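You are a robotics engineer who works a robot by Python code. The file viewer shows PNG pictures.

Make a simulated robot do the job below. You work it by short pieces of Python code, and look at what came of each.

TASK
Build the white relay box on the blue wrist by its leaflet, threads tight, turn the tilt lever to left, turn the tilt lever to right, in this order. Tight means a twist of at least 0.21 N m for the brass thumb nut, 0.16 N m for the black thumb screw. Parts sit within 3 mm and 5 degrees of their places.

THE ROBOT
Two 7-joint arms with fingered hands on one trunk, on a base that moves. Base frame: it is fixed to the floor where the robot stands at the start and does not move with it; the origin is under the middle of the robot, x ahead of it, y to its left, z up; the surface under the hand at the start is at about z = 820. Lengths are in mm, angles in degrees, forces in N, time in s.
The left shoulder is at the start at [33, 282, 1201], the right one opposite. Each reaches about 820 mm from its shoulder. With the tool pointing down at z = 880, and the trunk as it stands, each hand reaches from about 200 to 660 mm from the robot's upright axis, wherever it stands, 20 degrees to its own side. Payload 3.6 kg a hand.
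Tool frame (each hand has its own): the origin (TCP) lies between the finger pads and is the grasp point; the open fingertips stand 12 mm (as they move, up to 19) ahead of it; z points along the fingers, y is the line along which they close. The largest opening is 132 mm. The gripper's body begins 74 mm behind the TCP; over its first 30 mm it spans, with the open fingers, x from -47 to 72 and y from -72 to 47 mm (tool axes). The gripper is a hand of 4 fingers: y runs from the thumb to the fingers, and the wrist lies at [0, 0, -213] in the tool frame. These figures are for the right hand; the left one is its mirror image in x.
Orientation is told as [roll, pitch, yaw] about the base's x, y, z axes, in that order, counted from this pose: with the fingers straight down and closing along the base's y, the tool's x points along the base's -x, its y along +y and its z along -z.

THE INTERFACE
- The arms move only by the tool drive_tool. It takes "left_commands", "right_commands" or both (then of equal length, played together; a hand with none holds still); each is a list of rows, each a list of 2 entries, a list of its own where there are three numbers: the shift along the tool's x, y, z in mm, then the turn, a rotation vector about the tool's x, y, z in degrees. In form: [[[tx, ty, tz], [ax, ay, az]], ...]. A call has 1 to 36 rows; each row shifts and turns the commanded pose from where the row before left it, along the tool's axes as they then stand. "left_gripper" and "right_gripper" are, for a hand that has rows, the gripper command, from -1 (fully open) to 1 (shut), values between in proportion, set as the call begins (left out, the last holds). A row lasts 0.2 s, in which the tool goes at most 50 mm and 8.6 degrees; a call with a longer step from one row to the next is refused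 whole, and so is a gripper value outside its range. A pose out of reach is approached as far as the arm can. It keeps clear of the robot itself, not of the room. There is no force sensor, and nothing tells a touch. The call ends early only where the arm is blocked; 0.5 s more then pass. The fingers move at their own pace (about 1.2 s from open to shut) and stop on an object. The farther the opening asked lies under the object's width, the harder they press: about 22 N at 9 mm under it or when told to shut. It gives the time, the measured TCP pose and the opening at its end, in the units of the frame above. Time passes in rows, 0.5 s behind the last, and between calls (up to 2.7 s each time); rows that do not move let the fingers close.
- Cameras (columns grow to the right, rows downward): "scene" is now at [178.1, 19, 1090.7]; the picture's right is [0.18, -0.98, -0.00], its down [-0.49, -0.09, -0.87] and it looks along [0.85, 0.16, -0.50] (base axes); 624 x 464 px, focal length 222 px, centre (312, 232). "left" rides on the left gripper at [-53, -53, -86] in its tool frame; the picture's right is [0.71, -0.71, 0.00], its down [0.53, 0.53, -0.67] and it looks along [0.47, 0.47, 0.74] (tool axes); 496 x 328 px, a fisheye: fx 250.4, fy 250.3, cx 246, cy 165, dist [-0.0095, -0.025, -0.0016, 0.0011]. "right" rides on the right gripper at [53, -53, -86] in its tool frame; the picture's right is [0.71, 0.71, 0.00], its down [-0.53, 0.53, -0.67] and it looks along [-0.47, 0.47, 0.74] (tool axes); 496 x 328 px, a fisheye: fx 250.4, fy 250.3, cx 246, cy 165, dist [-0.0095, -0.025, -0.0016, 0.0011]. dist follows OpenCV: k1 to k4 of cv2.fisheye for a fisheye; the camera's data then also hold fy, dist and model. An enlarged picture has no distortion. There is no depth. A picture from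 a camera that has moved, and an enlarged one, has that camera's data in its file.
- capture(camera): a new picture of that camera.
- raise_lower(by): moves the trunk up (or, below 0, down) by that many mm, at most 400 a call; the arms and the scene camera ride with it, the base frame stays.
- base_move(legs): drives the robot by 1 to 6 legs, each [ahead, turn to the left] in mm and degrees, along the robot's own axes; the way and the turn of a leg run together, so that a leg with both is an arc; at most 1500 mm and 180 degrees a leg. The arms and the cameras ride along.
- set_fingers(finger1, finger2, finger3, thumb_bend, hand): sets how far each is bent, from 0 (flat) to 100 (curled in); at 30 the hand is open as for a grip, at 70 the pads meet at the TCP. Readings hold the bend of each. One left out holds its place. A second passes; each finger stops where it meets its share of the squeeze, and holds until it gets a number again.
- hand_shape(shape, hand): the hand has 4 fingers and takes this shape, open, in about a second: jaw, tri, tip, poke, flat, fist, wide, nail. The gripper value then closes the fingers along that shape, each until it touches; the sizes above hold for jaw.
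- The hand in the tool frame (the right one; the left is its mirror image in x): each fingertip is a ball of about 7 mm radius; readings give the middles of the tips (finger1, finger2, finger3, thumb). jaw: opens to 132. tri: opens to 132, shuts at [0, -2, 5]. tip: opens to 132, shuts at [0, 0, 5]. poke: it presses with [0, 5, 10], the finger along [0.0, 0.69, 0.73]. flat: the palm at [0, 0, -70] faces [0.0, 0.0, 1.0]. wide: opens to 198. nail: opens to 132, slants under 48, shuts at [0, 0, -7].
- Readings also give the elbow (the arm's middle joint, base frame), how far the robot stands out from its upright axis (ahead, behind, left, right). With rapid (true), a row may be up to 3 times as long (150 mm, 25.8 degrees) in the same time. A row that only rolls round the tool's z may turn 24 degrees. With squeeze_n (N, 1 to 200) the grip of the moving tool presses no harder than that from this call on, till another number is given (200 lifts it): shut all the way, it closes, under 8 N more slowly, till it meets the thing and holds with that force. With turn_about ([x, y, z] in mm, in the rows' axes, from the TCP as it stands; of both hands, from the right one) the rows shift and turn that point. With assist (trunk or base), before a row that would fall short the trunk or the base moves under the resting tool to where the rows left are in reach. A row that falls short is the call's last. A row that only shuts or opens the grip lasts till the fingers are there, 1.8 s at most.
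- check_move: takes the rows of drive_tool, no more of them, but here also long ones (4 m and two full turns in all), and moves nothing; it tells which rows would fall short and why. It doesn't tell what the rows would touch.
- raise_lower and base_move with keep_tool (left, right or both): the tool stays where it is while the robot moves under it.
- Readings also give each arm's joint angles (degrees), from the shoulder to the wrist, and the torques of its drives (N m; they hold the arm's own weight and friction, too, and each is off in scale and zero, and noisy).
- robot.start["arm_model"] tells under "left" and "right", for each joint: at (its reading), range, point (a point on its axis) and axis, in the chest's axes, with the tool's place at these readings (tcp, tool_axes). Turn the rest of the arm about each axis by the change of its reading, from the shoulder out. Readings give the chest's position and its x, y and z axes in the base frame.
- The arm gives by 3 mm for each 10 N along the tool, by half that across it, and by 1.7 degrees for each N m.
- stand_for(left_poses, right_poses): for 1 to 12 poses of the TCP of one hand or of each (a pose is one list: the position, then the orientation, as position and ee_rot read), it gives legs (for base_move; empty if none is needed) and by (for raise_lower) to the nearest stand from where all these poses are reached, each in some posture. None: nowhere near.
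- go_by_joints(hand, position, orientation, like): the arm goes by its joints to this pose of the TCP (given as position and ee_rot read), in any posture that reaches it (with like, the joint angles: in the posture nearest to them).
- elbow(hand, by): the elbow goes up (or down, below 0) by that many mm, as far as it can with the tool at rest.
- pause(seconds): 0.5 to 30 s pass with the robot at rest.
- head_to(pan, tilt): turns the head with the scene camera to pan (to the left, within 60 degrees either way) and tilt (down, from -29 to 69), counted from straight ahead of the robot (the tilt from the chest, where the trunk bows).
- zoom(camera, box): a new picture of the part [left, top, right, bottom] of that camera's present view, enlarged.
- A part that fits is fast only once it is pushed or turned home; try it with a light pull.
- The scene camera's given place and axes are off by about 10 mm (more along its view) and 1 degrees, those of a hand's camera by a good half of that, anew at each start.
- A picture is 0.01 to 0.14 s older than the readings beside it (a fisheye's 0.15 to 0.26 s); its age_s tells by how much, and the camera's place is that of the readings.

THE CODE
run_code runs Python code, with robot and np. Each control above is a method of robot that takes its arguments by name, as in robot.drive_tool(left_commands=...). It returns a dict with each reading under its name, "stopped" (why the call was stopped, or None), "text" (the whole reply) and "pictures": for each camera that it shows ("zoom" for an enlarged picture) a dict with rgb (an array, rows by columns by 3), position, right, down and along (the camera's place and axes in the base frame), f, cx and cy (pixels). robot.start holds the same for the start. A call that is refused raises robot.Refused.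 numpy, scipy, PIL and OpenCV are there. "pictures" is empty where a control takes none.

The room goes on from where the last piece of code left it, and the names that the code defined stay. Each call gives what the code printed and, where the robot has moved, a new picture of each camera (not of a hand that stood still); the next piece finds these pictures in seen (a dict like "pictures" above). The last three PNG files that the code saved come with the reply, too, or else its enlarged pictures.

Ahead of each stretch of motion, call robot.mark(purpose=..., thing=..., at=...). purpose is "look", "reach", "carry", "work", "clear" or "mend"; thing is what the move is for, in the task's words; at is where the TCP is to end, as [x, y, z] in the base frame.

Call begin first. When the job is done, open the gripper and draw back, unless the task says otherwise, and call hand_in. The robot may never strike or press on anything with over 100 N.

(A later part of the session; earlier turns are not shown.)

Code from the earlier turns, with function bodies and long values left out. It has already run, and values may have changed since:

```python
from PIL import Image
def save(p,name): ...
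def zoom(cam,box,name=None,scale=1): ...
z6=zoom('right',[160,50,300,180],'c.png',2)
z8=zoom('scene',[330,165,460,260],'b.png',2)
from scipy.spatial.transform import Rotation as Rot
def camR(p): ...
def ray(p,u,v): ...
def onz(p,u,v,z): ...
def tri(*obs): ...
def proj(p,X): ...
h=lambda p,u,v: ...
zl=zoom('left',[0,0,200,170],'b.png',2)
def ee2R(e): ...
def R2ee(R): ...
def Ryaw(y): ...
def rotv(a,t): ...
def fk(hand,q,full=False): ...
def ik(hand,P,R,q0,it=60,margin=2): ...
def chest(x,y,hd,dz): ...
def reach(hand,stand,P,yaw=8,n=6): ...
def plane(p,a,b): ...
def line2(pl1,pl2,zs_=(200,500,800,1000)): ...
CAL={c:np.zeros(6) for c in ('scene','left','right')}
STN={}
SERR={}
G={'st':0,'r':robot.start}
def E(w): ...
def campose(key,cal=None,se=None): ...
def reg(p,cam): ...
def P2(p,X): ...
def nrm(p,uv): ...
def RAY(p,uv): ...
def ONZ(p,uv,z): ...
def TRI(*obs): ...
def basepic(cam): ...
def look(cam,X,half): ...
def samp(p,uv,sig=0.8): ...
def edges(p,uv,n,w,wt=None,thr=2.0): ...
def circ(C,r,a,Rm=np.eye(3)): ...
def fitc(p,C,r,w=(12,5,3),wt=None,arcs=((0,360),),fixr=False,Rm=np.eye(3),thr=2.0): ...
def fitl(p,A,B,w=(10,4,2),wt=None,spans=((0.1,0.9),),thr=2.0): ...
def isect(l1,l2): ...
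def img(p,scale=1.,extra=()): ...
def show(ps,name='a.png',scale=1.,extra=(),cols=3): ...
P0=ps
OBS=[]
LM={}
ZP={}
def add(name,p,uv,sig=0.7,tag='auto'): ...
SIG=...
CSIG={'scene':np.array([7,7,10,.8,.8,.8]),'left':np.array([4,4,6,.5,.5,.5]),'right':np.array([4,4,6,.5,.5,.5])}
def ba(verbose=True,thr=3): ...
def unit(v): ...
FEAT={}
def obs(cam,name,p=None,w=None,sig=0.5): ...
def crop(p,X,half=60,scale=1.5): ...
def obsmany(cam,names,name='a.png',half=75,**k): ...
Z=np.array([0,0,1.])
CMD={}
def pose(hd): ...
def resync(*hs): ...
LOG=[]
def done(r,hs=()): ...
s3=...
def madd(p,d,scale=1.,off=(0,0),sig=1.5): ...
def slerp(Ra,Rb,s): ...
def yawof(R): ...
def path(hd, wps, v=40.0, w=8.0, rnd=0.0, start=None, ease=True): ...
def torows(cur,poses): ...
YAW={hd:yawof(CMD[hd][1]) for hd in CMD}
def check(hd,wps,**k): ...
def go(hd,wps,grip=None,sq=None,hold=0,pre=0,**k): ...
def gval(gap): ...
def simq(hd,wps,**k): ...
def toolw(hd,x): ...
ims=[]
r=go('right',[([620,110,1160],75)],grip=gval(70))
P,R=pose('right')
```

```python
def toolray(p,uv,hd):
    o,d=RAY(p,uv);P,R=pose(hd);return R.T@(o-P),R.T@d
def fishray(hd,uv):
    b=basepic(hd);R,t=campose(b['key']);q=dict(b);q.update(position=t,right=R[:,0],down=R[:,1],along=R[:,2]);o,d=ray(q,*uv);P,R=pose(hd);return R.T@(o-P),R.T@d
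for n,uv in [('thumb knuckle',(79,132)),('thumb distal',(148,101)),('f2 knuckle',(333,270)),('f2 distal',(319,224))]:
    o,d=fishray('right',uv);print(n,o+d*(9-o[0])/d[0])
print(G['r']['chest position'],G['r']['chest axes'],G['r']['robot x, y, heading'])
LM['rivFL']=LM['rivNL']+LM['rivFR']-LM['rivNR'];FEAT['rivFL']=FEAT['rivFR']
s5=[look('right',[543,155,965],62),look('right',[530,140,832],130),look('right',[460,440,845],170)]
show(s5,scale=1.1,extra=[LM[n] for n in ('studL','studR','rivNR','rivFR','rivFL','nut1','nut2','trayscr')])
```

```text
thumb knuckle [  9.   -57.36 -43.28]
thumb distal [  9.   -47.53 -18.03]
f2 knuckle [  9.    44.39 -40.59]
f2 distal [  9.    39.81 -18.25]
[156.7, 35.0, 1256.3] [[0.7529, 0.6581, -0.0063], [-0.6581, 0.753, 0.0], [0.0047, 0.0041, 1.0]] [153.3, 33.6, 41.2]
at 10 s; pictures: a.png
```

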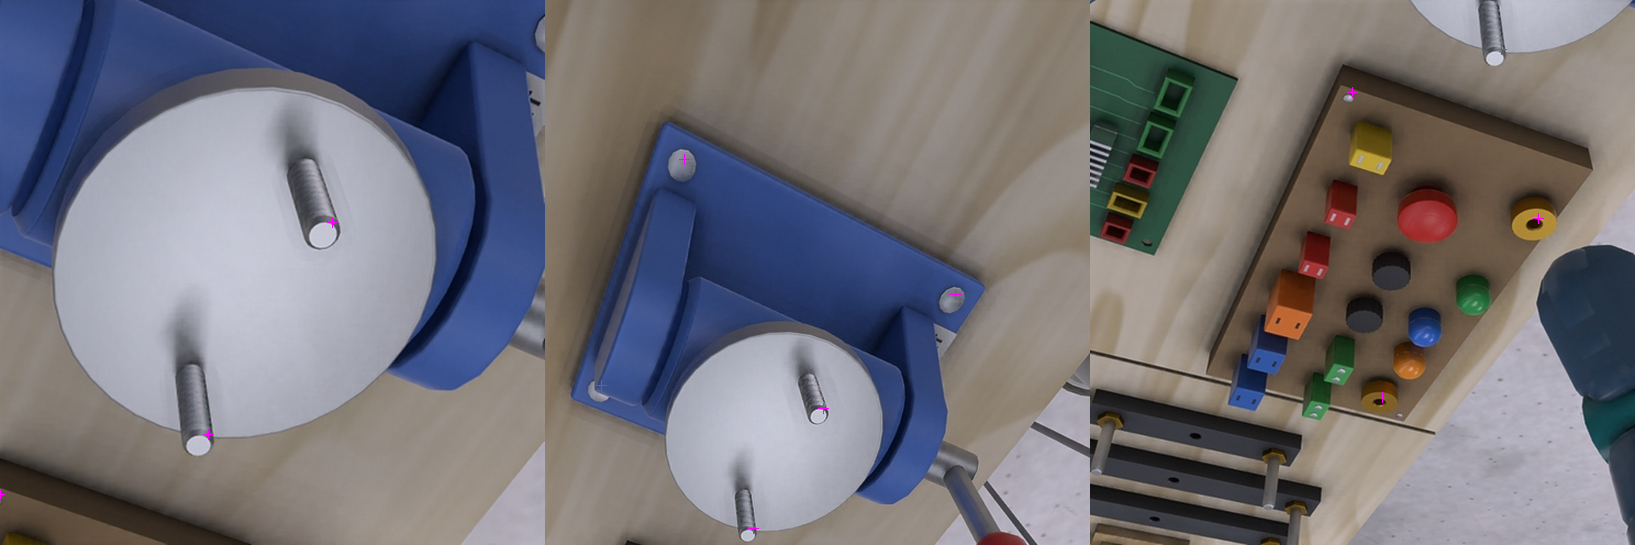

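```python
madd(s5[0],{'studR':(322,234),'studL':(198,445)},1.1)
madd(s5[1],{'rivFR':(681,165),'rivNR':(951,300)},1.1,(545,0))
madd(s5[2],{'nut1':(1534,223),'nut2':(1379,400),'trayscr':(1348,97),'trayscr2':(1399,414),'trayc':(1591,168),'scr1':(1391,273),'scr2':(1364,318),'pcbh':(1147,242),'pcbNL':(1154,254),'pcbNR':(1238,79)},1.1,(1090,0))
LM.pop('trayscr2');ba(False)
for n in('studL','studR'): FEAT[n]={'t':'c','r':3.0,'half':14,'q':0.4,'wt':(-.33,-.33,-.33)}
ims=obsmany('right',['rivNR','rivFR','studL','studR'],w=(8,4,2),half=50)
for p in (s3[0],P0[0],P0[1]):
    for n in ('studL','studR'):
        ims.append(crop(p,LM[n],25,4))
show(ims,cols=5)
ba()
print(LM['studL'],LM['studR'],np.linalg.norm(LM['studL']-LM['studR']))
```

```text
scene [ 1.13  2.71 -2.87  0.08 -0.59  0.75] +- [1.16 1.97 1.35 0.14 0.17 0.15]
left [ 3.49  7.08  9.56 -0.92 -0.02  0.19] +- [2.37 2.65 3.15 0.37 0.3  0.3 ]
right [ 4.07 -2.02  5.01  0.05  0.12  0.16] +- [1.19 1.73 1.98 0.17 0.15 0.12]
n 109 median mm 0.16 median sig 0.28 station rms [0.13 0.14 0.15 0.03 0.01 0.03]
outliers []
[537.85 186.6  984.65] [545.31 126.59 984.75] 60.46847115651077
at 10 s; pictures: a.png
```

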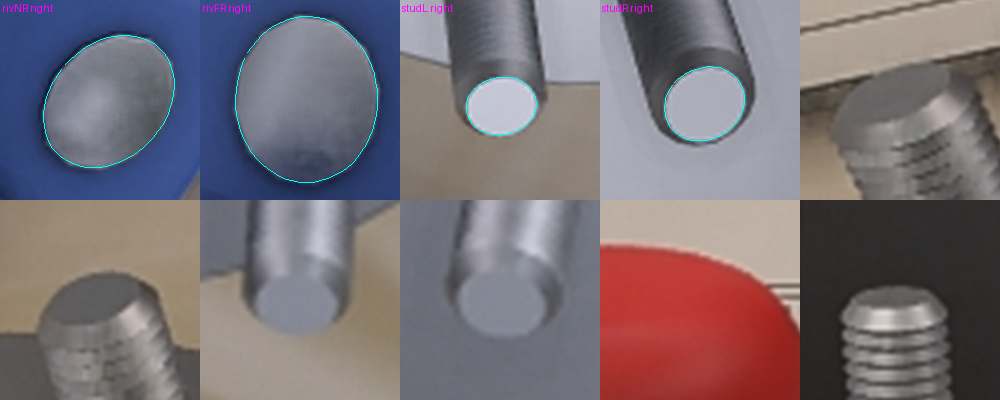

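```python
ims=[]
for p,ns,wt in ((s3[0],('studL','studR'),None),(P0[0],('studL','studR'),None)):
    for n in ns:
        r=fitc(p,LM[n],3.0,w=(3,2,2),fixr=True,thr=0.5);add(n,p,r['uv'],0.7);ims.append(crop(p,LM[n],25,4))
show(ims,cols=4)
ba()
r=go('right',[([855,-5,960],7)],grip=-1)
r=done(robot.set_fingers(finger1=100,hand='right'));print(r['right_fingertips'],r['right_bend'],r['right_finger_gap'])
P,R=pose('right');show([look('scene',P+[0,0,30],120)],'b.png',scale=1.3)
```

```text
scene [ 1.47  2.47 -2.59  0.05 -0.66  0.78] +- [1.02 1.93 1.35 0.13 0.16 0.14]
left [ 3.44  7.05  9.57 -0.91 -0.    0.17] +- [2.36 2.65 3.13 0.36 0.3  0.3 ]
right [ 3.8  -1.61  5.16  0.09  0.16  0.15] +- [1.03 1.61 1.95 0.14 0.14 0.11]
n 109 median mm 0.14 median sig 0.29 station rms [0.11 0.1  0.13 0.04 0.02 0.03]
outliers []
st 6 t 12.4 right [853.9  -7.  963. ] [-0.3, 0.2, 7.0] gap 131.2 | dev [-1.1 -2.   3. ] [-0.32  0.16  0.  ] q [61, 72, -71, 75, 92, -76, -41]
[[59.3, -0.2, 10.6], [0.2, 72.5, 5.1], [-95.0, -1.3, -8.4], [0.0, -72.6, 6.3]] [36.0, 30.0, 6.0, 21.0] 79.0
at 14 s; pictures: scene, right, a.png, b.png
```

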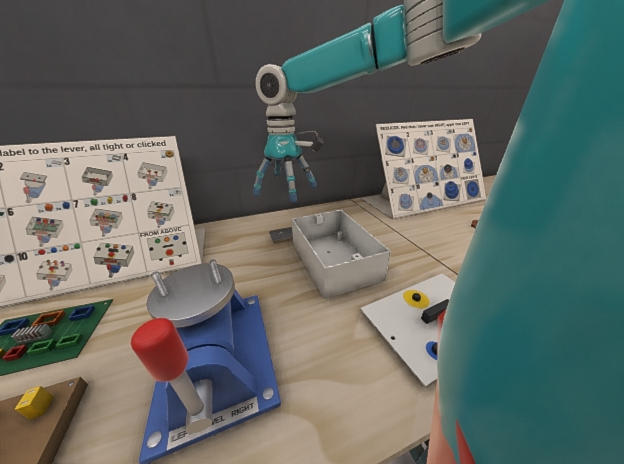

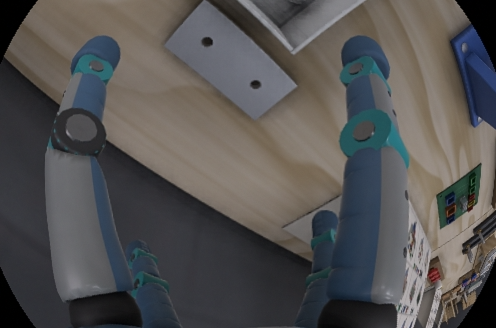

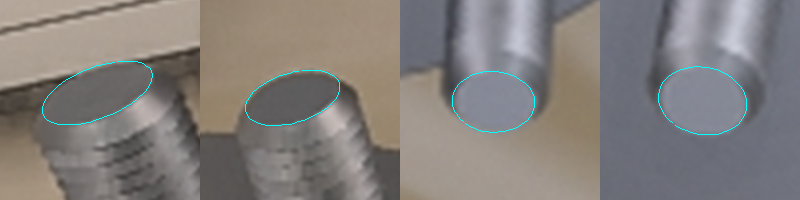

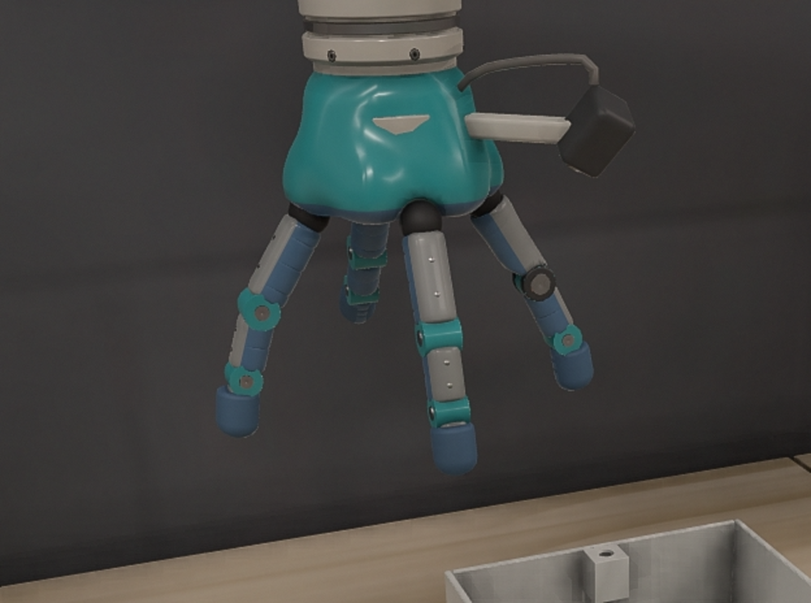

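```python
r=robot.capture(camera='right');print(r['text'][:1500])
s6=[look('right',[858,-10,830],85),look('right',[815,-60,880],90),look('scene',pose('right')[0]+[0,0,30],100)]
show(s6,scale=1.1,extra=[LM[n] for n in ('plh','plFL','plNL','boxFL','boxFR')])
```

```text
taken
at 14 s; pictures: none, as the robot has not moved
```

View /workdir/runs/start0/a.png

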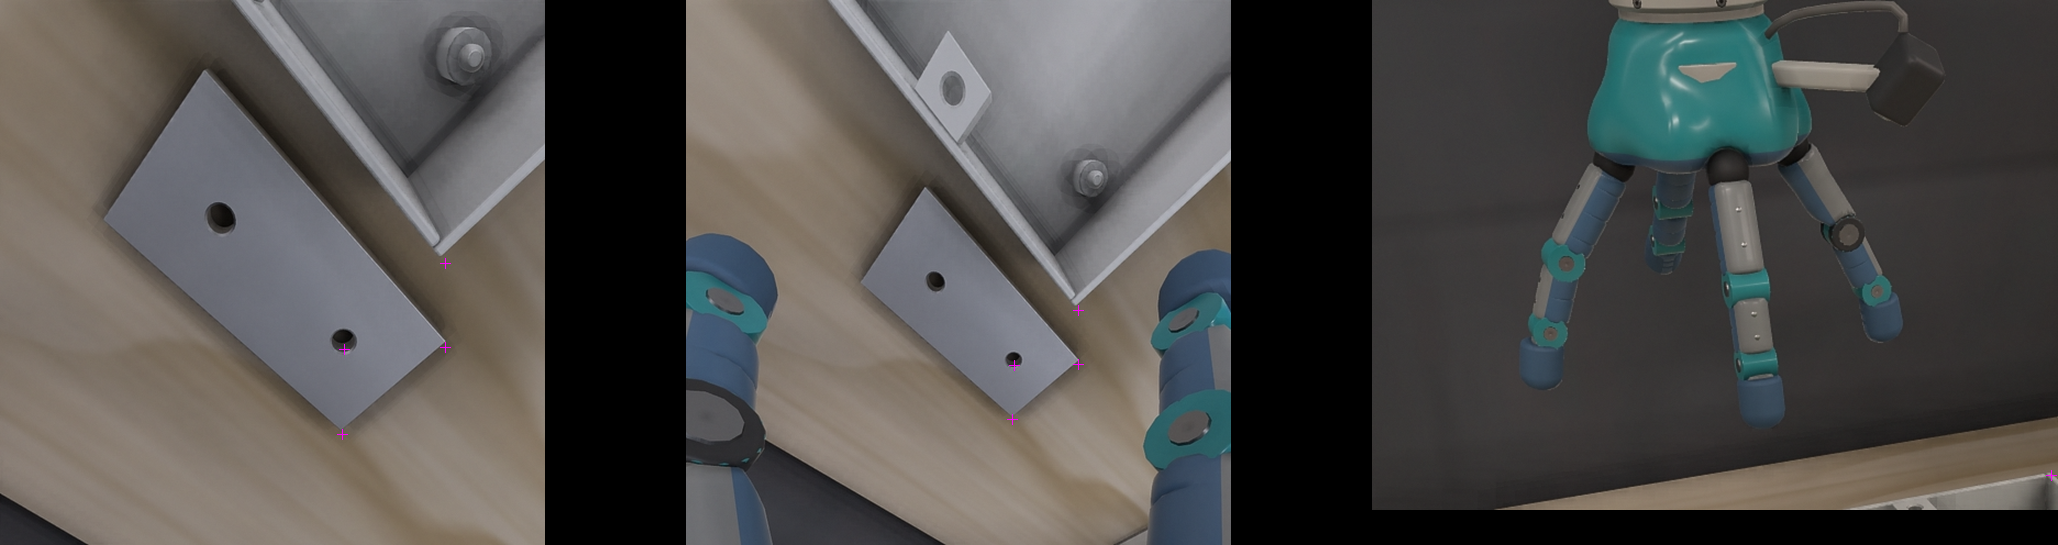

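```python
def show(ps,name='a.png',scale=1.,extra=(),cols=3):
    ims=[p if isinstance(p,Image.Image) else img(p,scale,extra) for p in ps];cols=min(cols,len(ims));rows=[ims[i:i+cols] for i in range(0,len(ims),cols)]
    o=Image.new('RGB',(max(sum(i.width for i in r) for r in rows),sum(max(i.height for i in r) for r in rows)));y=0
    for r in rows:
        x=0
        for i in r: o.paste(i,(x,y));x+=i.width
        y+=max(i.height for i in r)
    if max(o.size)>1900: print('shrunk');o.thumbnail((1900,1900))
    o.save(name)
def fitpoly(p,pts,w=(10,4,2),wt=None,spans=None,thr=1.5):
    n=len(pts);ls=[fitl(p,pts[i],pts[(i+1)%n],w=w,wt=wt,thr=thr,spans=(spans[i] if spans and spans[i] else ((0.08,0.92),))) for i in range(n)]
    return [isect(ls[i-1],ls[i]) for i in range(n)]
p=s6[0]
c=[ONZ(p,np.array(uv)/1.1,830) for uv in [(445,343),(343,429),(105,217),(206,70)]]
cs=fitpoly(p,c,w=(4,2))
for n,uv in zip(('plNL','plFL','plFR','plNR'),cs): add(n,p,uv,0.7)
for n,uv in (('plh',(344,341)),('plh2',(220,218))):
    r=fitc(p,ONZ(p,np.array(uv)/1.1,830),4.5,w=(5,2));add(n,p,r['uv'],0.5);print(r['C'],r['r'],r['q'])
madd(p,{'boxFL':(440,256)},1.1)
OBS[:]=[o for o in OBS if not(o['name']=='boxFL' and o['key']==(0,'right'))]
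ims=obsmany('scene',['dY','labNR','labFR','labNL','labFL','rivNL','rivNR','rivFR'],w=(8,4,2))
for n in('studL','studR'):
    q=look('scene',LM[n],14);r=fitc(q,LM[n],3.0,w=(6,3,2),fixr=True,thr=0.5);add(n,q,r['uv'],0.7);ims.append(crop(q,LM[n],25,4))
ims+=obsmany('right',['rivFR','rivFL'],w=(14,6,3))
ba()
for n,uv in zip(('plNL','plFL','plFR','plNR'),cs): print(n,LM.get(n),ONZ(p,uv,LM['plh'][2]))
for n in ('boxFL','boxFR','boxNL','boxNR','plh','studL','studR','labNR'): print(n,LM[n],G['sd'][n])
show(ims+[img(p,0.8)],cols=7)
```

```text
[853.13  18.92 830.  ] 4.478984972672878 0.84
[860.36 -40.56 830.  ] 4.679273542835114 0.82
fail rivFL right 0.32
scene [ 0.43  2.66 -2.99 -0.01 -0.47  0.8 ] +- [0.69 1.89 1.19 0.11 0.09 0.13]
left [ 3.27  6.4  10.04 -0.9  -0.06  0.29] +- [2.36 2.62 3.09 0.36 0.29 0.29]
right [ 5.33 -1.07  6.22  0.21 -0.02  0.26] +- [0.6  1.54 1.67 0.12 0.09 0.09]
n 123 median mm 0.15 median sig 0.31 station rms [0.22 0.11 0.15 0.03 0.02 0.03]
outliers []
plNL [821.96  44.12 830.52] [821.94  43.98 830.88]
plFL [876.95  50.82 830.28] [876.8   50.63 830.88]
plFR None [890.58 -63.31 830.88]
plNR None [835.8  -70.03 830.88]
boxFL [806.79  -6.9  895.89] [0.74 0.83 2.19]
boxFR [ 817.26 -143.06  898.05] [6.61 2.31 3.24]
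boxNL [600.16 -31.85 896.02] [1.67 0.84 2.36]
boxNR [ 616.66 -169.12  896.1 ] [2.83 1.69 2.6 ]
plh [852.64  19.82 830.88] [0.79 0.87 2.28]
studL [537.32 186.14 985.11] [0.53 0.53 2.06]
studR [544.4  126.62 985.07] [0.5  0.55 2.05]
labNR [443.    96.62 832.63] [0.56 0.62 2.08]
at 14 s; pictures: a.png
```

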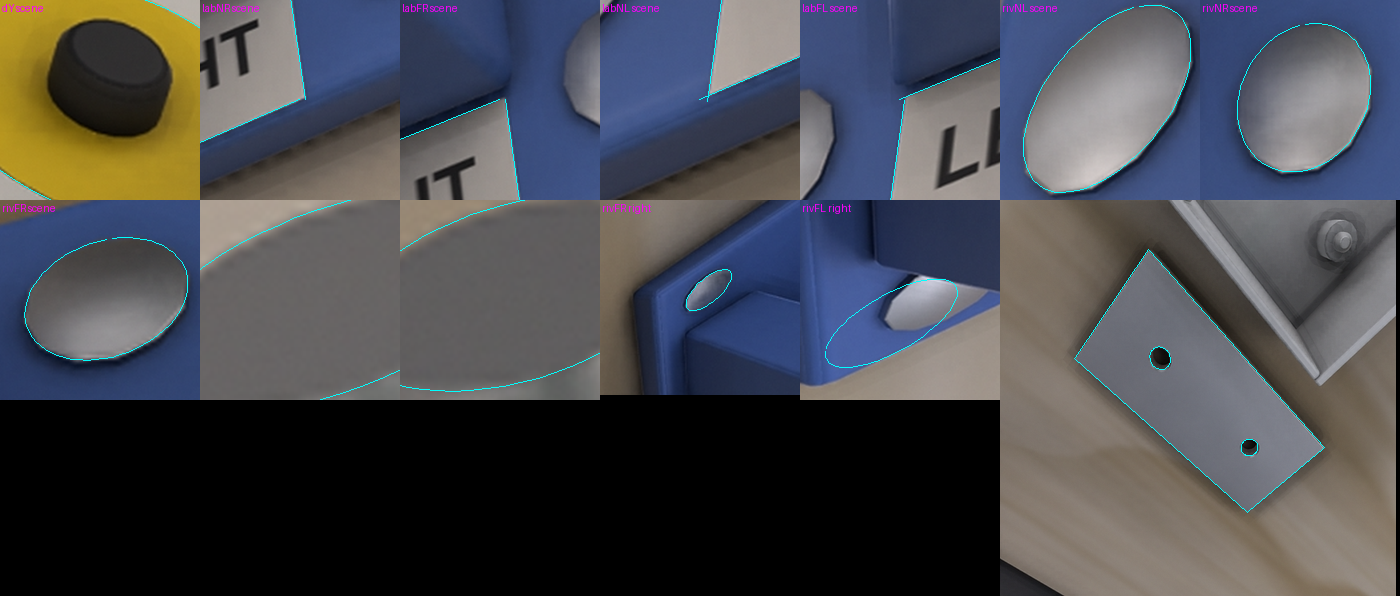

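```python
def look(cam,X,half):
    b=basepic(cam);R,t=campose(b['key']);q=dict(b);q.update(position=t,right=R[:,0],down=R[:,1],along=R[:,2])
    X=np.array(X,float);d=X-t;d/=np.linalg.norm(d);a=np.cross(d,[0.1,0.2,1]);a/=np.linalg.norm(a);c=np.cross(d,a)
    uv=np.array([proj(q,X+half*(np.cos(s)*a+np.sin(s)*c)) for s in np.arange(0,6.28,0.39)]);u0=proj(q,X)
    H,W=b['rgb'].shape[:2]
    if not(0<u0[0]<W and 0<u0[1]<H): raise ValueError('out of view')
    m=np.array([52,38.]) if cam=='scene' else np.array([36,36.])
    lo=np.minimum(uv.min(0),u0-m);hi=np.maximum(uv.max(0),u0+m)
    lo=np.maximum(np.floor(lo),0);hi=np.minimum(np.ceil(hi),[W,H])
    return reg(robot.zoom(camera=cam,box=[int(lo[0]),int(lo[1]),int(hi[0]),int(hi[1])])['pictures']['zoom'],cam)
OFF={'right':np.array([-1.1,-2,3.]),'left':np.zeros(3)}
PC=np.array([856.3,-9.7,0])
r=go('right',[(PC+[0,0,925]-OFF['right'],6.9)],v=25);print(r['right_fingertips'],r['right_bend'])
```

```text
st 8 t 14.5 right [857.5  -9.4 924.8] [-0.3, 0.2, 7.1] gap 60.0 | dev [ 0.1 -1.7  2.8] [-0.32  0.16  0.2 ] q [58, 69, -71, 71, 91, -72, -43]
[[18.5, 0.4, 11.2], [0.2, 72.5, 5.1], [-95.0, -1.3, -8.4], [0.8, -72.3, 5.6]] [60.0, 30.0, 6.0, 30.0]
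at 14 s; pictures: scene, right
```

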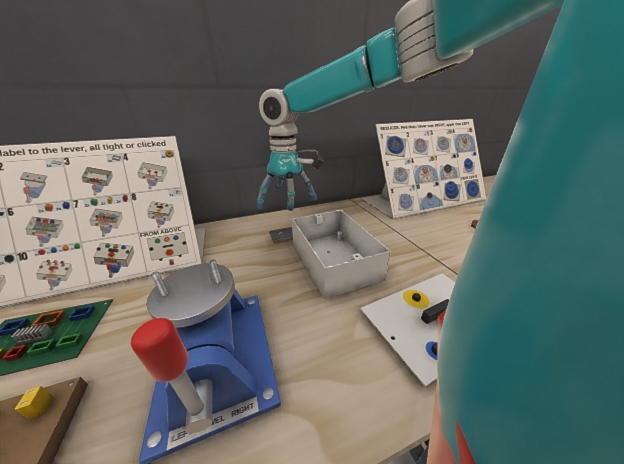

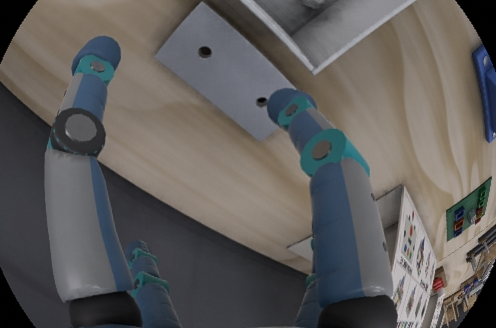

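```python
OFF['right']=np.array([0.1,-1.7,2.8])
Rc=E([0.32,-0.16,-0.2])@Ryaw(6.9)
r=go('right',[(PC+[0,0,870]-OFF['right'],Rc)],v=11);print(r['right_fingertips'],r['right_bend'])
s9=[look('right',[856,-10,830],85),look('scene',pose('right')[0]+[0,0,15],90)]
show(s9,scale=1.2,extra=[LM[n] for n in ('plh','plFL','plNL','boxFL','boxFR')])
```

```text
st 9 t 16.2 right [855.4  -6.7 870.5] [0.1, 0.1, 6.6] gap 62.0 | dev [-0.8  1.3  3.3] [-0.23  0.27 -0.1 ] q [54, 64, -72, 65, 89, -67, -44]
[[-15.5, 0.8, -14.4], [0.2, 72.5, 5.1], [-95.0, -1.3, -8.4], [0.8, -72.3, 5.6]] [87.0, 30.0, 6.0, 31.0]
at 16 s; pictures: scene, right, a.png
```

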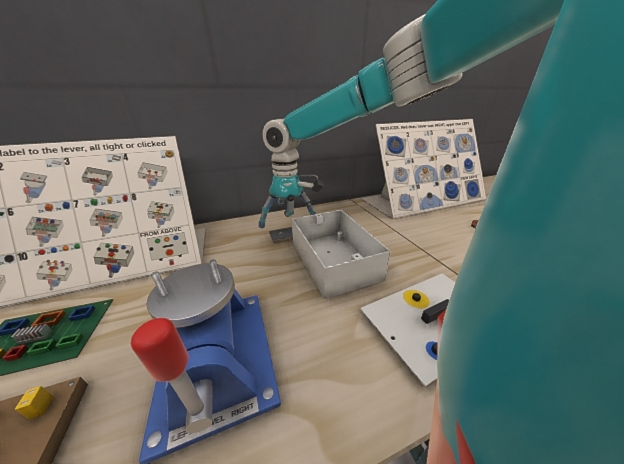

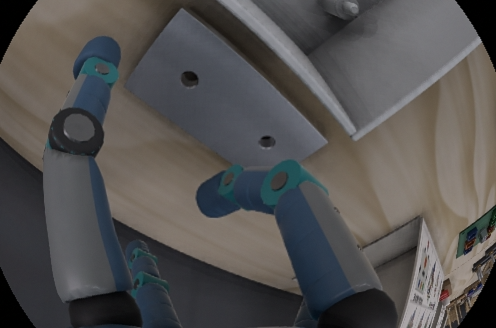

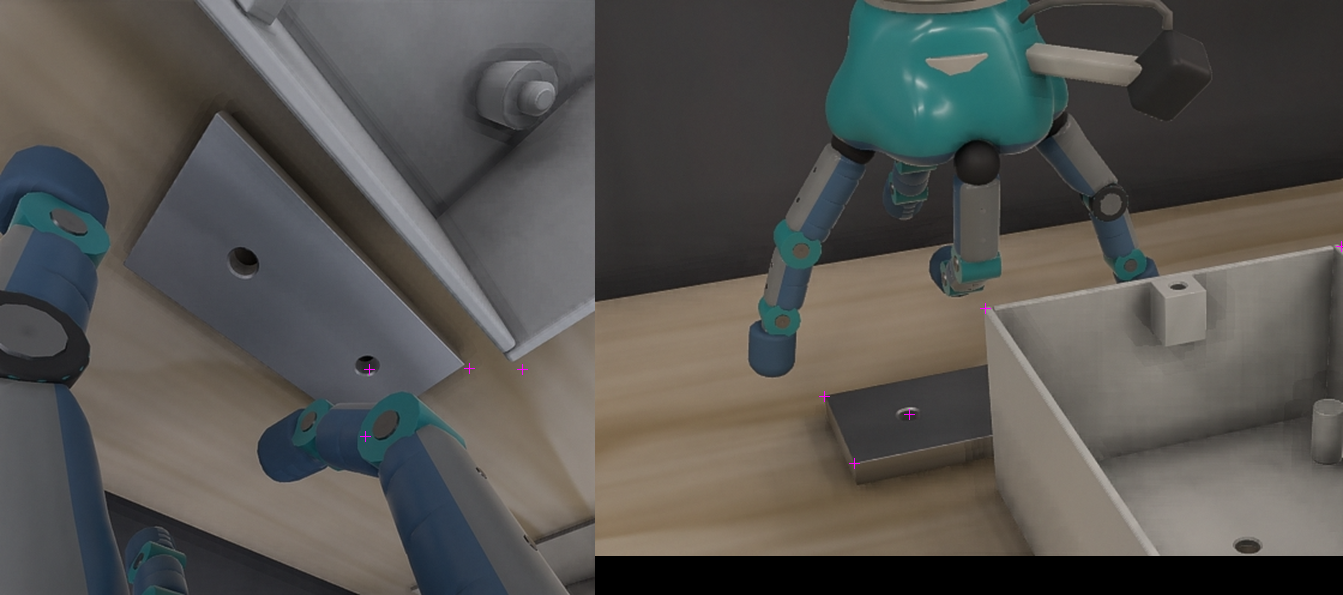

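```python
p=s9[0]
LM['plFR']=np.array([890.58,-63.31,830.88]);LM['plNR']=np.array([835.8,-70.03,830.88]);LM['plh2']=np.array([860,-40,830.9])
c=[ONZ(p,np.array(uv)/1.2,830.9) for uv in [(463,365),(359,431),(125,265),(218,113)]]
cs=fitpoly(p,c,w=(4,2),spans=[((0.05,0.35),),((0.25,0.95),),None,None])
for n,uv in zip(('plNL','plFL','plFR','plNR'),cs):
    if n!='plFL': add(n,p,uv,0.7)
for n,uv in (('plh',(367,366)),('plh2',(243,263))):
    r=fitc(p,ONZ(p,np.array(uv)/1.2,830.9),4.6,w=(4,2));add(n,p,r['uv'],0.5);print(r['C'],r['r'],r['q'])
madd(p,{'boxFL':(514,361)},1.2)
for c in('left','right'): SIG[c]=np.array([.6,.6,.6,.1,.1,.1])
ba()
for k in SERR: print(k,SERR[k])
for n in ('plNL','plFL','plFR','plNR','plh','plh2','boxFL'): print(n,LM[n],G['sd'][n])
print(np.linalg.norm(LM['plh']-LM['plh2']),np.linalg.norm(LM['plNL']-LM['plNR']))
for l in LOG[-6:]: print(l['chest position'],l['robot x, y, heading'],l['left_position'],l['left_ee_rot'])
```

```text
[852.17  17.03 830.9 ] 4.267250459499031 0.88
[859.09 -40.43 830.9 ] 4.4548542975961976 0.83
scene [ 0.56  1.89 -3.36 -0.14 -0.47  0.77] +- [0.83 1.9  1.25 0.11 0.1  0.13]
left [ 3.22  6.74 10.01 -0.92 -0.04  0.28] +- [2.41 2.65 3.13 0.37 0.3  0.3 ]
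right [ 4.68 -0.48  5.64  0.23  0.05  0.29] +- [0.75 1.57 1.7  0.12 0.11 0.1 ]
n 132 median mm 0.13 median sig 0.32 station rms [0.25 0.2  0.52 0.02 0.03 0.02]
outliers []
(0, 'left') [-0.18  0.08  0.03  0.02  0.02 -0.01]
(0, 'right') [-0.19 -0.08  0.47 -0.01  0.04 -0.05]
(0, 'scene') [ 0.2   0.12  0.19 -0.02 -0.01 -0.  ]
(3, 'right') [ 0.11  0.07 -0.07  0.01 -0.02  0.02]
(3, 'scene') [-0.07  0.05 -0.12  0.01 -0.   -0.  ]
(5, 'right') [-0.13 -0.44 -0.75 -0.04  0.03  0.05]
(7, 'right') [ 0.6  -0.1  -0.72 -0.02 -0.06 -0.02]
(7, 'scene') [-0.17 -0.08 -0.08  0.02 -0.    0.  ]
(9, 'right') [-0.14  0.34  1.03  0.02  0.01 -0.01]
plNL [822.97  44.16 829.15] [0.85 1.03 2.21]
plFL [878.25  50.96 828.82] [1.09 1.14 2.3 ]
plFR [892.29 -63.86 828.84] [1.43 0.92 2.89]
plNR [836.8  -70.59 830.09] [1.19 0.89 4.74]
plh [853.87  19.77 829.11] [0.95 1.03 2.27]
plh2 [860.92 -39.77 829.04] [1.16 0.92 2.95]
boxFL [807.66  -7.05 894.91] [0.84 0.98 2.17]
59.95906574321211 115.58222120052574
[157.1, 35.5, 1258.5] [153.3, 33.6, 41.1] [103.3, 515.7, 1220.7] [0.0, 0.1, 41.1]
[156.7, 35.0, 1256.3] [153.3, 33.6, 41.2] [103.2, 515.6, 1220.7] [0.1, 0.1, 41.2]
[157.3, 35.2, 1253.1] [153.3, 33.6, 41.2] [103.2, 515.7, 1220.7] [0.1, 0.1, 41.2]
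[157.3, 35.1, 1253.1] [153.3, 33.6, 41.2] [103.3, 515.6, 1220.7] [0.1, 0.1, 41.2]
[157.3, 35.1, 1253.1] [153.3, 33.6, 41.2] [103.2, 515.6, 1220.7] [0.1, 0.1, 41.2]
[157.3, 35.1, 1253.1] [153.3, 33.6, 41.2] [103.2, 515.6, 1220.7] [0.1, 0.1, 41.2]
at 16 s; pictures: none, as the robot has not moved
```

```python
r=done(robot.pause(seconds=0.5),['right']);print(r['right_fingertips'],r['right_bend'])
p=look('right',[856,-10,830],85)
for n in ('plh','plh2'):
    a=fitc(p,LM[n],4.5,w=(8,3,2));b=fitc(s9[0],LM[n],4.5,w=(4,2));print(nrm(p,a['uv'])*1000,nrm(s9[0],b['uv'])*1000,a['C'],b['C'])
print(p['position'],s9[0]['position'],p['age_s'])
```

```text
st 10 t 16.7 right [855.4  -6.7 870.6] [0.1, 0.1, 6.6] gap 64.5 | dev [-0.8  1.3  3.4] [-0.23  0.27 -0.1 ] q [54, 64, -72, 65, 89, -67, -44]
[[-18.0, 0.2, -21.0], [0.2, 72.5, 5.1], [-95.0, -1.3, -8.4], [0.8, -72.3, 5.6]] [90.0, 30.0, 6.0, 31.0]
[ 81.83 -89.77] [ 85.59 -91.94] [854.15  18.6  829.11] [853.77  19.47 829.11]
[-245.03 -362.08] [-239.25 -363.75] [861.31 -40.46 829.04] [860.92 -39.77 829.04]
[809.6 -65.8 955. ] [809.7 -65.9 954.9] 0.229
at 17 s; pictures: scene, 142_zoom.png
```

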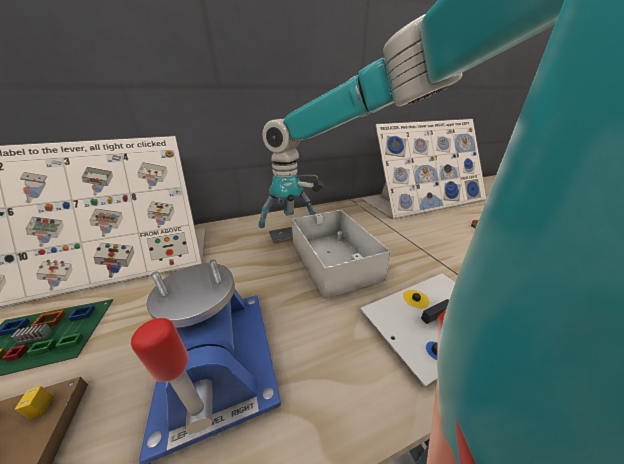

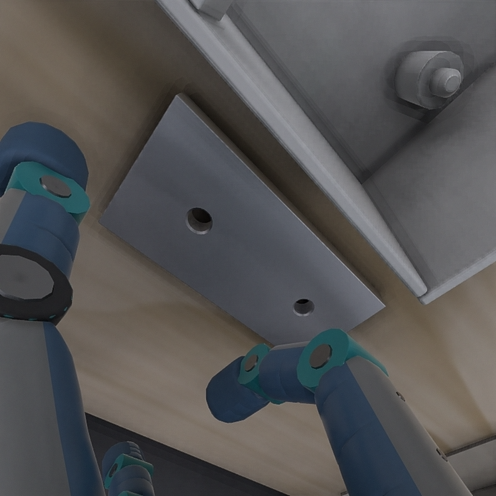

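```python
OBS[:]=[o for o in OBS if o['key']!=(9,'right')]
c=[LM[n] for n in('plNL','plFL','plFR','plNR')]
cs=fitpoly(p,c,w=(7,3,2),spans=[((0.05,0.35),),((0.25,0.95),),None,None])
for n,uv in zip(('plNL','plFL','plFR','plNR'),cs):
    if n!='plFL': add(n,p,uv,0.7)
for n in ('plh','plh2'): add(n,p,fitc(p,LM[n],4.5,w=(8,3,2))['uv'],0.5)
madd(p,{'boxFL':(424,303)})
LOOSE={(5,'right'):4.}
import inspect
for c in('left','right'): SIG[c]=np.array([.3,.3,.3,.07,.07,.07])
class _S(dict):
    pass
def ba(verbose=True,thr=3):
    from collections import Counter
    cnt=Counter(o['name'] for o in OBS);obs=[o for o in OBS if cnt[o['name']]>1 or o['name'] in ZP]
    names=sorted({o['name'] for o in obs});keys=sorted({o['key'] for o in obs});cams=['scene','left','right']
    for n in names:
        if n not in LM:
            A=np.zeros((3,3));b=np.zeros(3)
            for o in obs:
                if o['name']==n:
                    R,t=campose(o['key']);d=R@o['d'];M=np.eye(3)-np.outer(d,d);A+=M;b+=M@t
            if n in ZP: A[2,2]+=1;b[2]+=ZP[n][0]
            LM[n]=np.linalg.solve(A,b)
    ki={k:i for i,k in enumerate(keys)};ni={n:i for i,n in enumerate(names)};o1=18;o2=o1+6*len(keys)
    x=np.concatenate([CAL[c] for c in cams]+[SERR.get(k,np.zeros(6)) for k in keys]+[LM[n] for n in names])
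    K=np.array([ki[o['key']] for o in obs]);N=np.array([ni[o['name']] for o in obs]);D=np.array([o['d'] for o in obs]);Sg=np.array([o['sig'] for o in obs])
    e1=np.cross(D,[0,1,0]);e1/=np.linalg.norm(e1,axis=1)[:,None];e2=np.cross(D,e1)
    KC=np.array([cams.index(k[1]) for k in keys]);GR=np.array([STN[k]['R'] for k in keys]);Gt=np.array([STN[k]['t'] for k in keys]);Gp=np.array([STN[k]['piv'] for k in keys])
    ks=np.concatenate([SIG[k[1]]*LOOSE.get(k,1) for k in keys]);cs=np.concatenate([CSIG[c] for c in cams])
    def ores(x):
        cal=x[:18].reshape(3,6)[KC];se=x[o1:o2].reshape(-1,6);X=x[o2:].reshape(-1,3)[N]
        R_=GR@E(cal[:,3:]);t_=Gt+np.einsum('kij,kj->ki',GR,cal[:,:3]);Nn=E(se[:,3:])
        R=Nn@R_;t=Gp+se[:,:3]+np.einsum('kij,kj->ki',Nn,t_-Gp)
        v=np.einsum('kji,kj->ki',R[K],X-t[K]);L=np.linalg.norm(v,axis=1);v/=L[:,None]
        return np.stack([(v*e1).sum(1),(v*e2).sum(1)],1)/Sg[:,None],L
    n=len(x);ar=np.arange(len(obs))
    for it in range(25):
        r,L=ores(x);w=1/np.sqrt(1+(np.linalg.norm(r,axis=1)/2.5)**2);J=np.zeros((len(obs),2,n))
        for blk,(lo,hi,m,idx) in enumerate([(0,18,6,KC[K]),(o1,o2,6,K),(o2,n,3,N)]):
            for j in range(m):
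                y=x.copy();y[lo+j:hi:m]+=1e-4;J[ar,:,lo+m*idx+j]=(ores(y)[0]-r)/1e-4
        Jw=(J*w[:,None,None]).reshape(-1,n);H=Jw.T@Jw;g=Jw.T@(r*w[:,None]).ravel()
        pw=np.r_[1/cs**2,1/ks**2,np.full(n-o2,1e-5)];H[np.diag_indices(n)]+=pw;g[:o2]+=pw[:o2]*x[:o2]
        for nm,(z,s) in ZP.items():
            if nm in ni: i=o2+3*ni[nm]+2;H[i,i]+=1/s**2;g[i]+=(x[i]-z)/s**2
        for (a,b),(dd,s) in DIST.items():
            if a in ni and b in ni:
                i,j=o2+3*ni[a],o2+3*ni[b];v=np.zeros(n);d=x[i:i+3]-x[j:j+3];l=np.linalg.norm(d);v[i:i+3]=d/l/s;v[j:j+3]=-d/l/s;H+=np.outer(v,v);g+=v*(l-dd)/s
        for grp,s in LEVEL:
            grp=[a for a in grp if a in ni]
            for a,b in zip(grp,grp[1:]):
                v=np.zeros(n);v[o2+3*ni[a]+2]=1/s;v[o2+3*ni[b]+2]=-1/s;H+=np.outer(v,v);g+=v*(v@x)
        dx=np.linalg.solve(H,-g);x+=dx
        if np.abs(dx).max()<2e-3: break
    for i,c in enumerate(cams): CAL[c]=x[6*i:6*i+6].copy()
    for k,i in ki.items(): SERR[k]=x[o1+6*i:o1+6*i+6].copy()
    for nm,i in ni.items(): LM[nm]=x[o2+3*i:o2+3*i+3].copy()
    cov=np.sqrt(np.diag(np.linalg.inv(H)));G['sd']={nm:cov[o2+3*i:o2+3*i+3] for nm,i in ni.items()}
    r,L=ores(x);m=np.linalg.norm(r,axis=1)
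    if verbose:
        for i,c in enumerate(cams): print(c,CAL[c],'+-',cov[6*i:6*i+6])
        print('n',len(obs),'median mm',np.median(m*Sg*L).round(2),'median sig',np.median(m).round(2),'station rms',np.sqrt((x[o1:o2].reshape(-1,6)**2).mean(0)))
        print('outliers',[(o['name'],o['key'],round(float(a*l*sg),1)) for o,a,l,sg in zip(obs,m,L,Sg) if a>thr])
DIST={('studL','studR'):(60,0.03),('plh','plh2'):(60,0.03)}
LEVEL=[(['studL','studR'],0.05),(['plNL','plFL','plFR','plNR','plh','plh2'],0.15),(['labNR','labFR','labFL','labNL'],0.05),(['dB','dO','dY','dG'],0.05),(['boxNL','boxNR','boxFR','boxFL'],0.3),(['nut1','nut2'],0.3),(['scr1','scr2'],0.3)]
ba()
for k in SERR:
    if k[0]!=9: print(k,SERR[k])
for n in ('plNL','plFL','plFR','plNR','plh','plh2','boxFL','studL','studR','labNR'): print(n,LM[n],G['sd'][n])
PC=(LM['plh']+LM['plh2'])/2;d=LM['plNL']+LM['plFL']-LM['plNR']-LM['plFR'];PY=np.degrees(np.arctan2(-d[0],d[1]));print(PC,PY)
def aim(hd,P,R):
    # command that makes up for the present deviation
    Pm,Rm=pose(hd);Pc,Rc=CMD[hd];R=Ryaw(R) if np.ndim(R)==0 else R
    return np.array(P,float)-(Pm-Pc),Rc@Rm.T@R
r=go('right',[aim('right',[PC[0],PC[1],834],PY)],v=9,hold=1)
s11=[look('scene',[852,50,830],40),look('right',toolw('right',[0,-65,5]),30)]
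show(s11,scale=1.2)
```

```text
scene [ 1.05  2.04 -2.94 -0.09 -0.45  0.8 ] +- [0.84 1.88 1.25 0.08 0.08 0.09]
left [ 3.3   6.3   9.68 -0.88 -0.06  0.33] +- [2.39 2.6  3.07 0.36 0.29 0.29]
right [ 4.35 -0.52  5.28  0.26 -0.04  0.3 ] +- [0.86 1.56 1.65 0.09 0.09 0.08]
n 132 median mm 0.15 median sig 0.34 station rms [0.25 0.36 0.47 0.03 0.05 0.03]
outliers []
(0, 'left') [-0.04  0.02  0.01  0.01  0.01 -0.01]
(0, 'right') [-0.05  0.03  0.03  0.04  0.04 -0.02]
(0, 'scene') [ 0.16  0.02  0.14 -0.   -0.   -0.01]
(3, 'right') [-0.02 -0.02 -0.05 -0.02  0.01  0.01]
(3, 'scene') [-0.04  0.08 -0.1  -0.   -0.    0.  ]
(5, 'right') [-0.3  -0.99 -1.3  -0.06  0.12  0.09]
(7, 'right') [ 0.51 -0.31 -0.31 -0.05 -0.08  0.  ]
(7, 'scene') [-0.13 -0.04 -0.05  0.01  0.    0.01]
(10, 'right') [-0.37  0.32  0.4   0.01  0.01 -0.01]
plNL [823.34  43.36 829.31] [0.86 0.97 2.1 ]
plFL [878.5   50.05 829.3 ] [0.94 1.02 2.1 ]
plFR [892.54 -64.85 829.3 ] [0.94 0.94 2.1 ]
plNR [837.28 -71.58 829.31] [0.87 0.9  2.1 ]
plh [854.23  18.92 829.32] [0.87 0.93 2.1 ]
plh2 [861.24 -40.67 829.32] [0.88 0.93 2.1 ]
boxFL [808.08  -7.94 894.98] [0.87 0.97 2.09]
studL [537.82 185.57 984.99] [0.83 0.79 2.06]
studR [544.9  125.99 984.98] [0.81 0.79 2.06]
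labNR [443.17  95.92 832.42] [0.82 0.81 2.07]
[857.74 -10.88 829.32] 6.942617510991467
st 11 t 18.2 right [857.2 -11.8 833.4] [-0.1, -0.3, 7.1] gap 71.5 | dev [-1.34  0.38  2.8 ] [-0.29 -0.04  0.06] q [51, 60, -72, 59, 88, -64, -47]
at 18 s; pictures: scene, right, a.png
```

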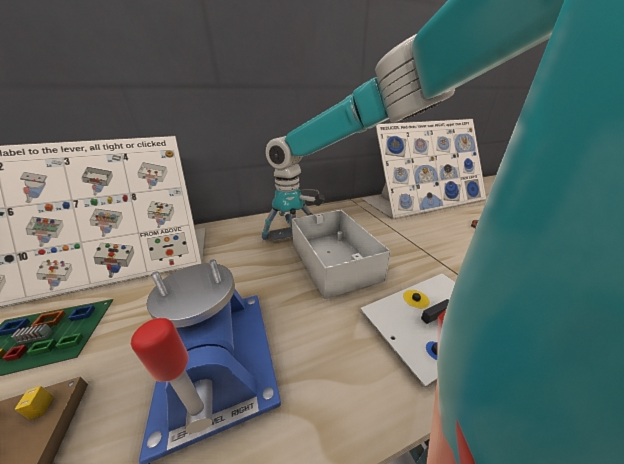

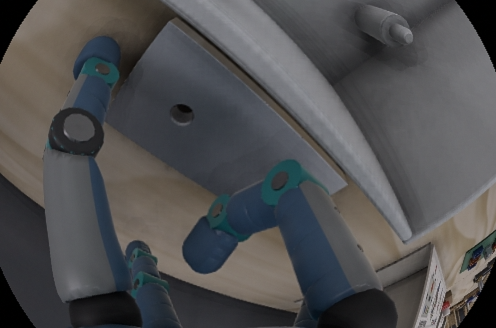

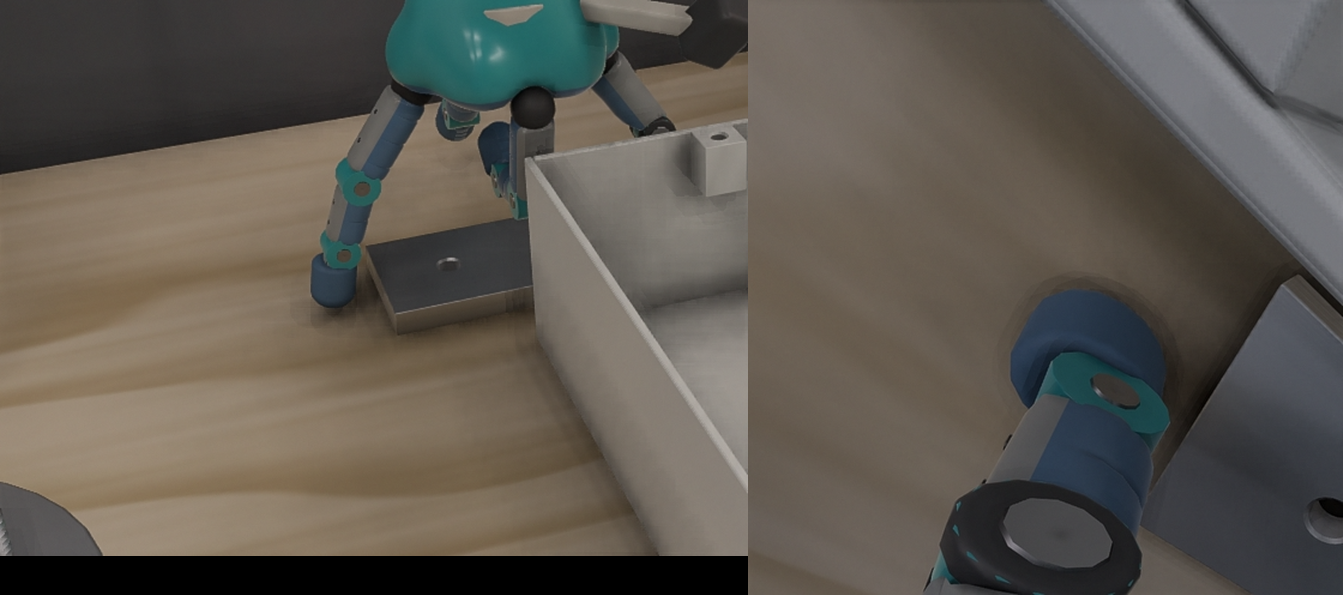

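```python
def ball(p,X,r):
    o=campose(p['key'])[1];d=unit(X-o);a=unit(np.cross(d,Z));return circ(X,r,np.arange(0,6.4,.1),np.array([a,np.cross(d,a),d]).T)
tips=toolw('right',G['r']['right_fingertips']);print(tips)
p=s11[0];im=img(p,3,[tips[1],ball(p,tips[1],7),LM['plNL'],LM['plFL'],LM['plNL']-10*Z,LM['plh']]).crop((650,480,1250,900))
p2=look('right',LM['plNR'],20)
show([im,img(p2,1,[LM['plNR'],LM['plNR']-10*Z])])
```

```text
[[873.7   -9.98 871.19]
 [848.07  60.11 828.17]
 [951.59  -1.34 842.3 ]
 [865.37 -83.65 827.92]]
at 18 s; pictures: a.png
```

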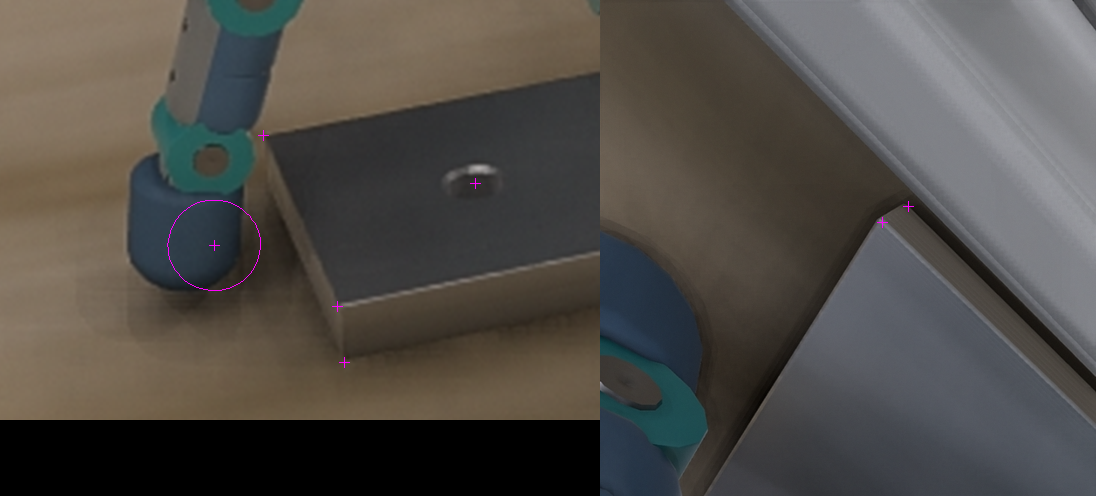

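```python
r=done(robot.set_fingers(finger2=48,thumb_bend=48,hand='right'),['right']);print(r['right_fingertips'],r['right_bend'],r['right_joint torques'],LOG[-2]['right_joint torques'])
s12=[look('scene',[852,40,830],40),look('right',[858,-12,829],70)]
show(s12,scale=1.2,extra=[LM[n] for n in ('plNL','plFL','plFR','plNR','plh','plh2')])
```

```text
st 12 t 19.5 right [857.2 -11.9 833.2] [-0.1, -0.3, 7.1] gap 57.7 | dev [-1.34  0.28  2.6 ] [-0.29 -0.04  0.06] q [51, 60, -72, 59, 88, -64, -47]
[[-17.2, 0.1, -39.4], [0.0, 71.1, 5.3], [-95.0, -1.3, -8.4], [-1.2, -53.6, 8.1]] [100.0, 31.0, 6.0, 48.0] [13.77, 7.3, 4.09, -0.83, 0.03, -0.01, -0.08] [12.62, 7.77, 3.9, -0.8, -0.09, -0.05, -0.05]
at 19 s; pictures: scene, right, a.png
```

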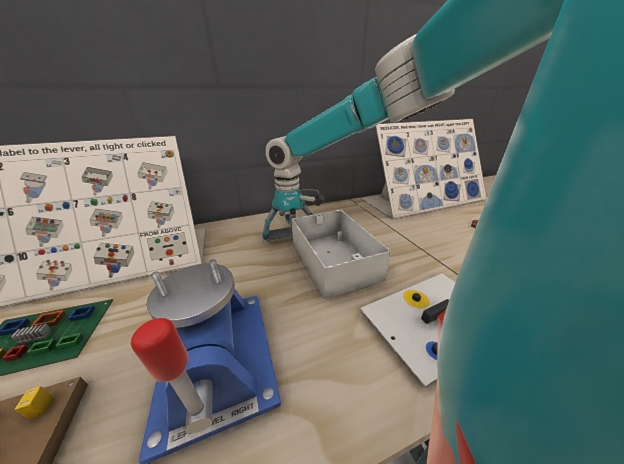

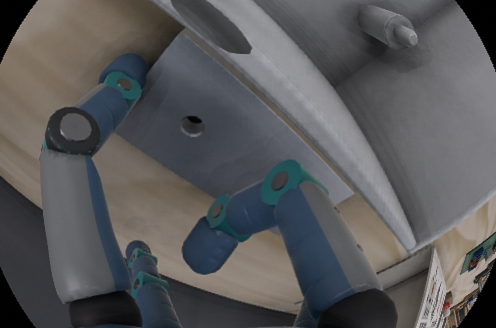

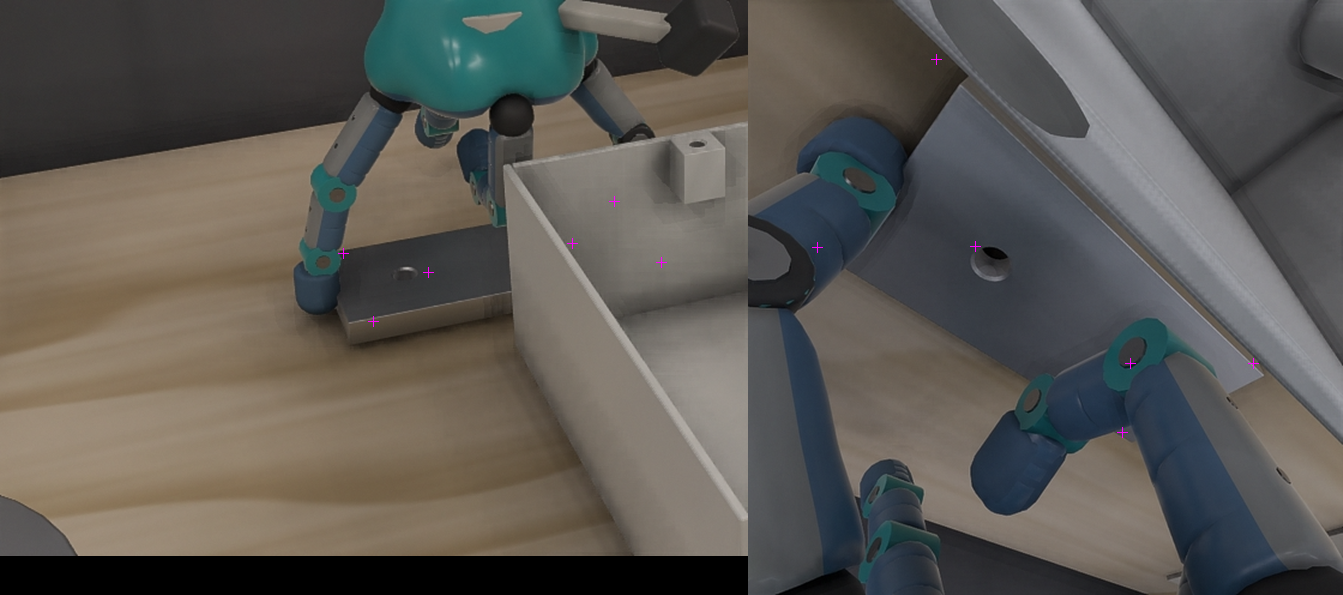

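```python
robot.mark(purpose='carry',thing='grey plate',at=[542,147,966])
P,R=CMD['right']
r=go('right',[(P+[0,0,16],R,8),(P+[0,0,95],R,25)],hold=1);print(r['right_fingertips'],r['right_bend'],r['right_joint torques'])
s13=[look('scene',toolw('right',[0,9,5]),70),look('right',toolw('right',[0,9,3]),70)]
show(s13,scale=1.2)
```

```text
st 13 t 21.4 right [858.8 -11.8 927.8] [0.0, -0.3, 7.1] gap 55.5 | dev [0.26 0.38 2.2 ] [-0.2  -0.03  0.06] q [58, 70, -71, 72, 90, -72, -42]
[[-17.2, 0.1, -39.4], [-0.7, 73.3, 3.8], [-95.0, -1.3, -8.4], [0.5, -51.2, 8.1]] [100.0, 30.0, 6.0, 48.0] [12.71, 7.16, 5.12, -1.29, 0.0, -0.07, -0.12]
at 21 s; pictures: scene, right, a.png
```

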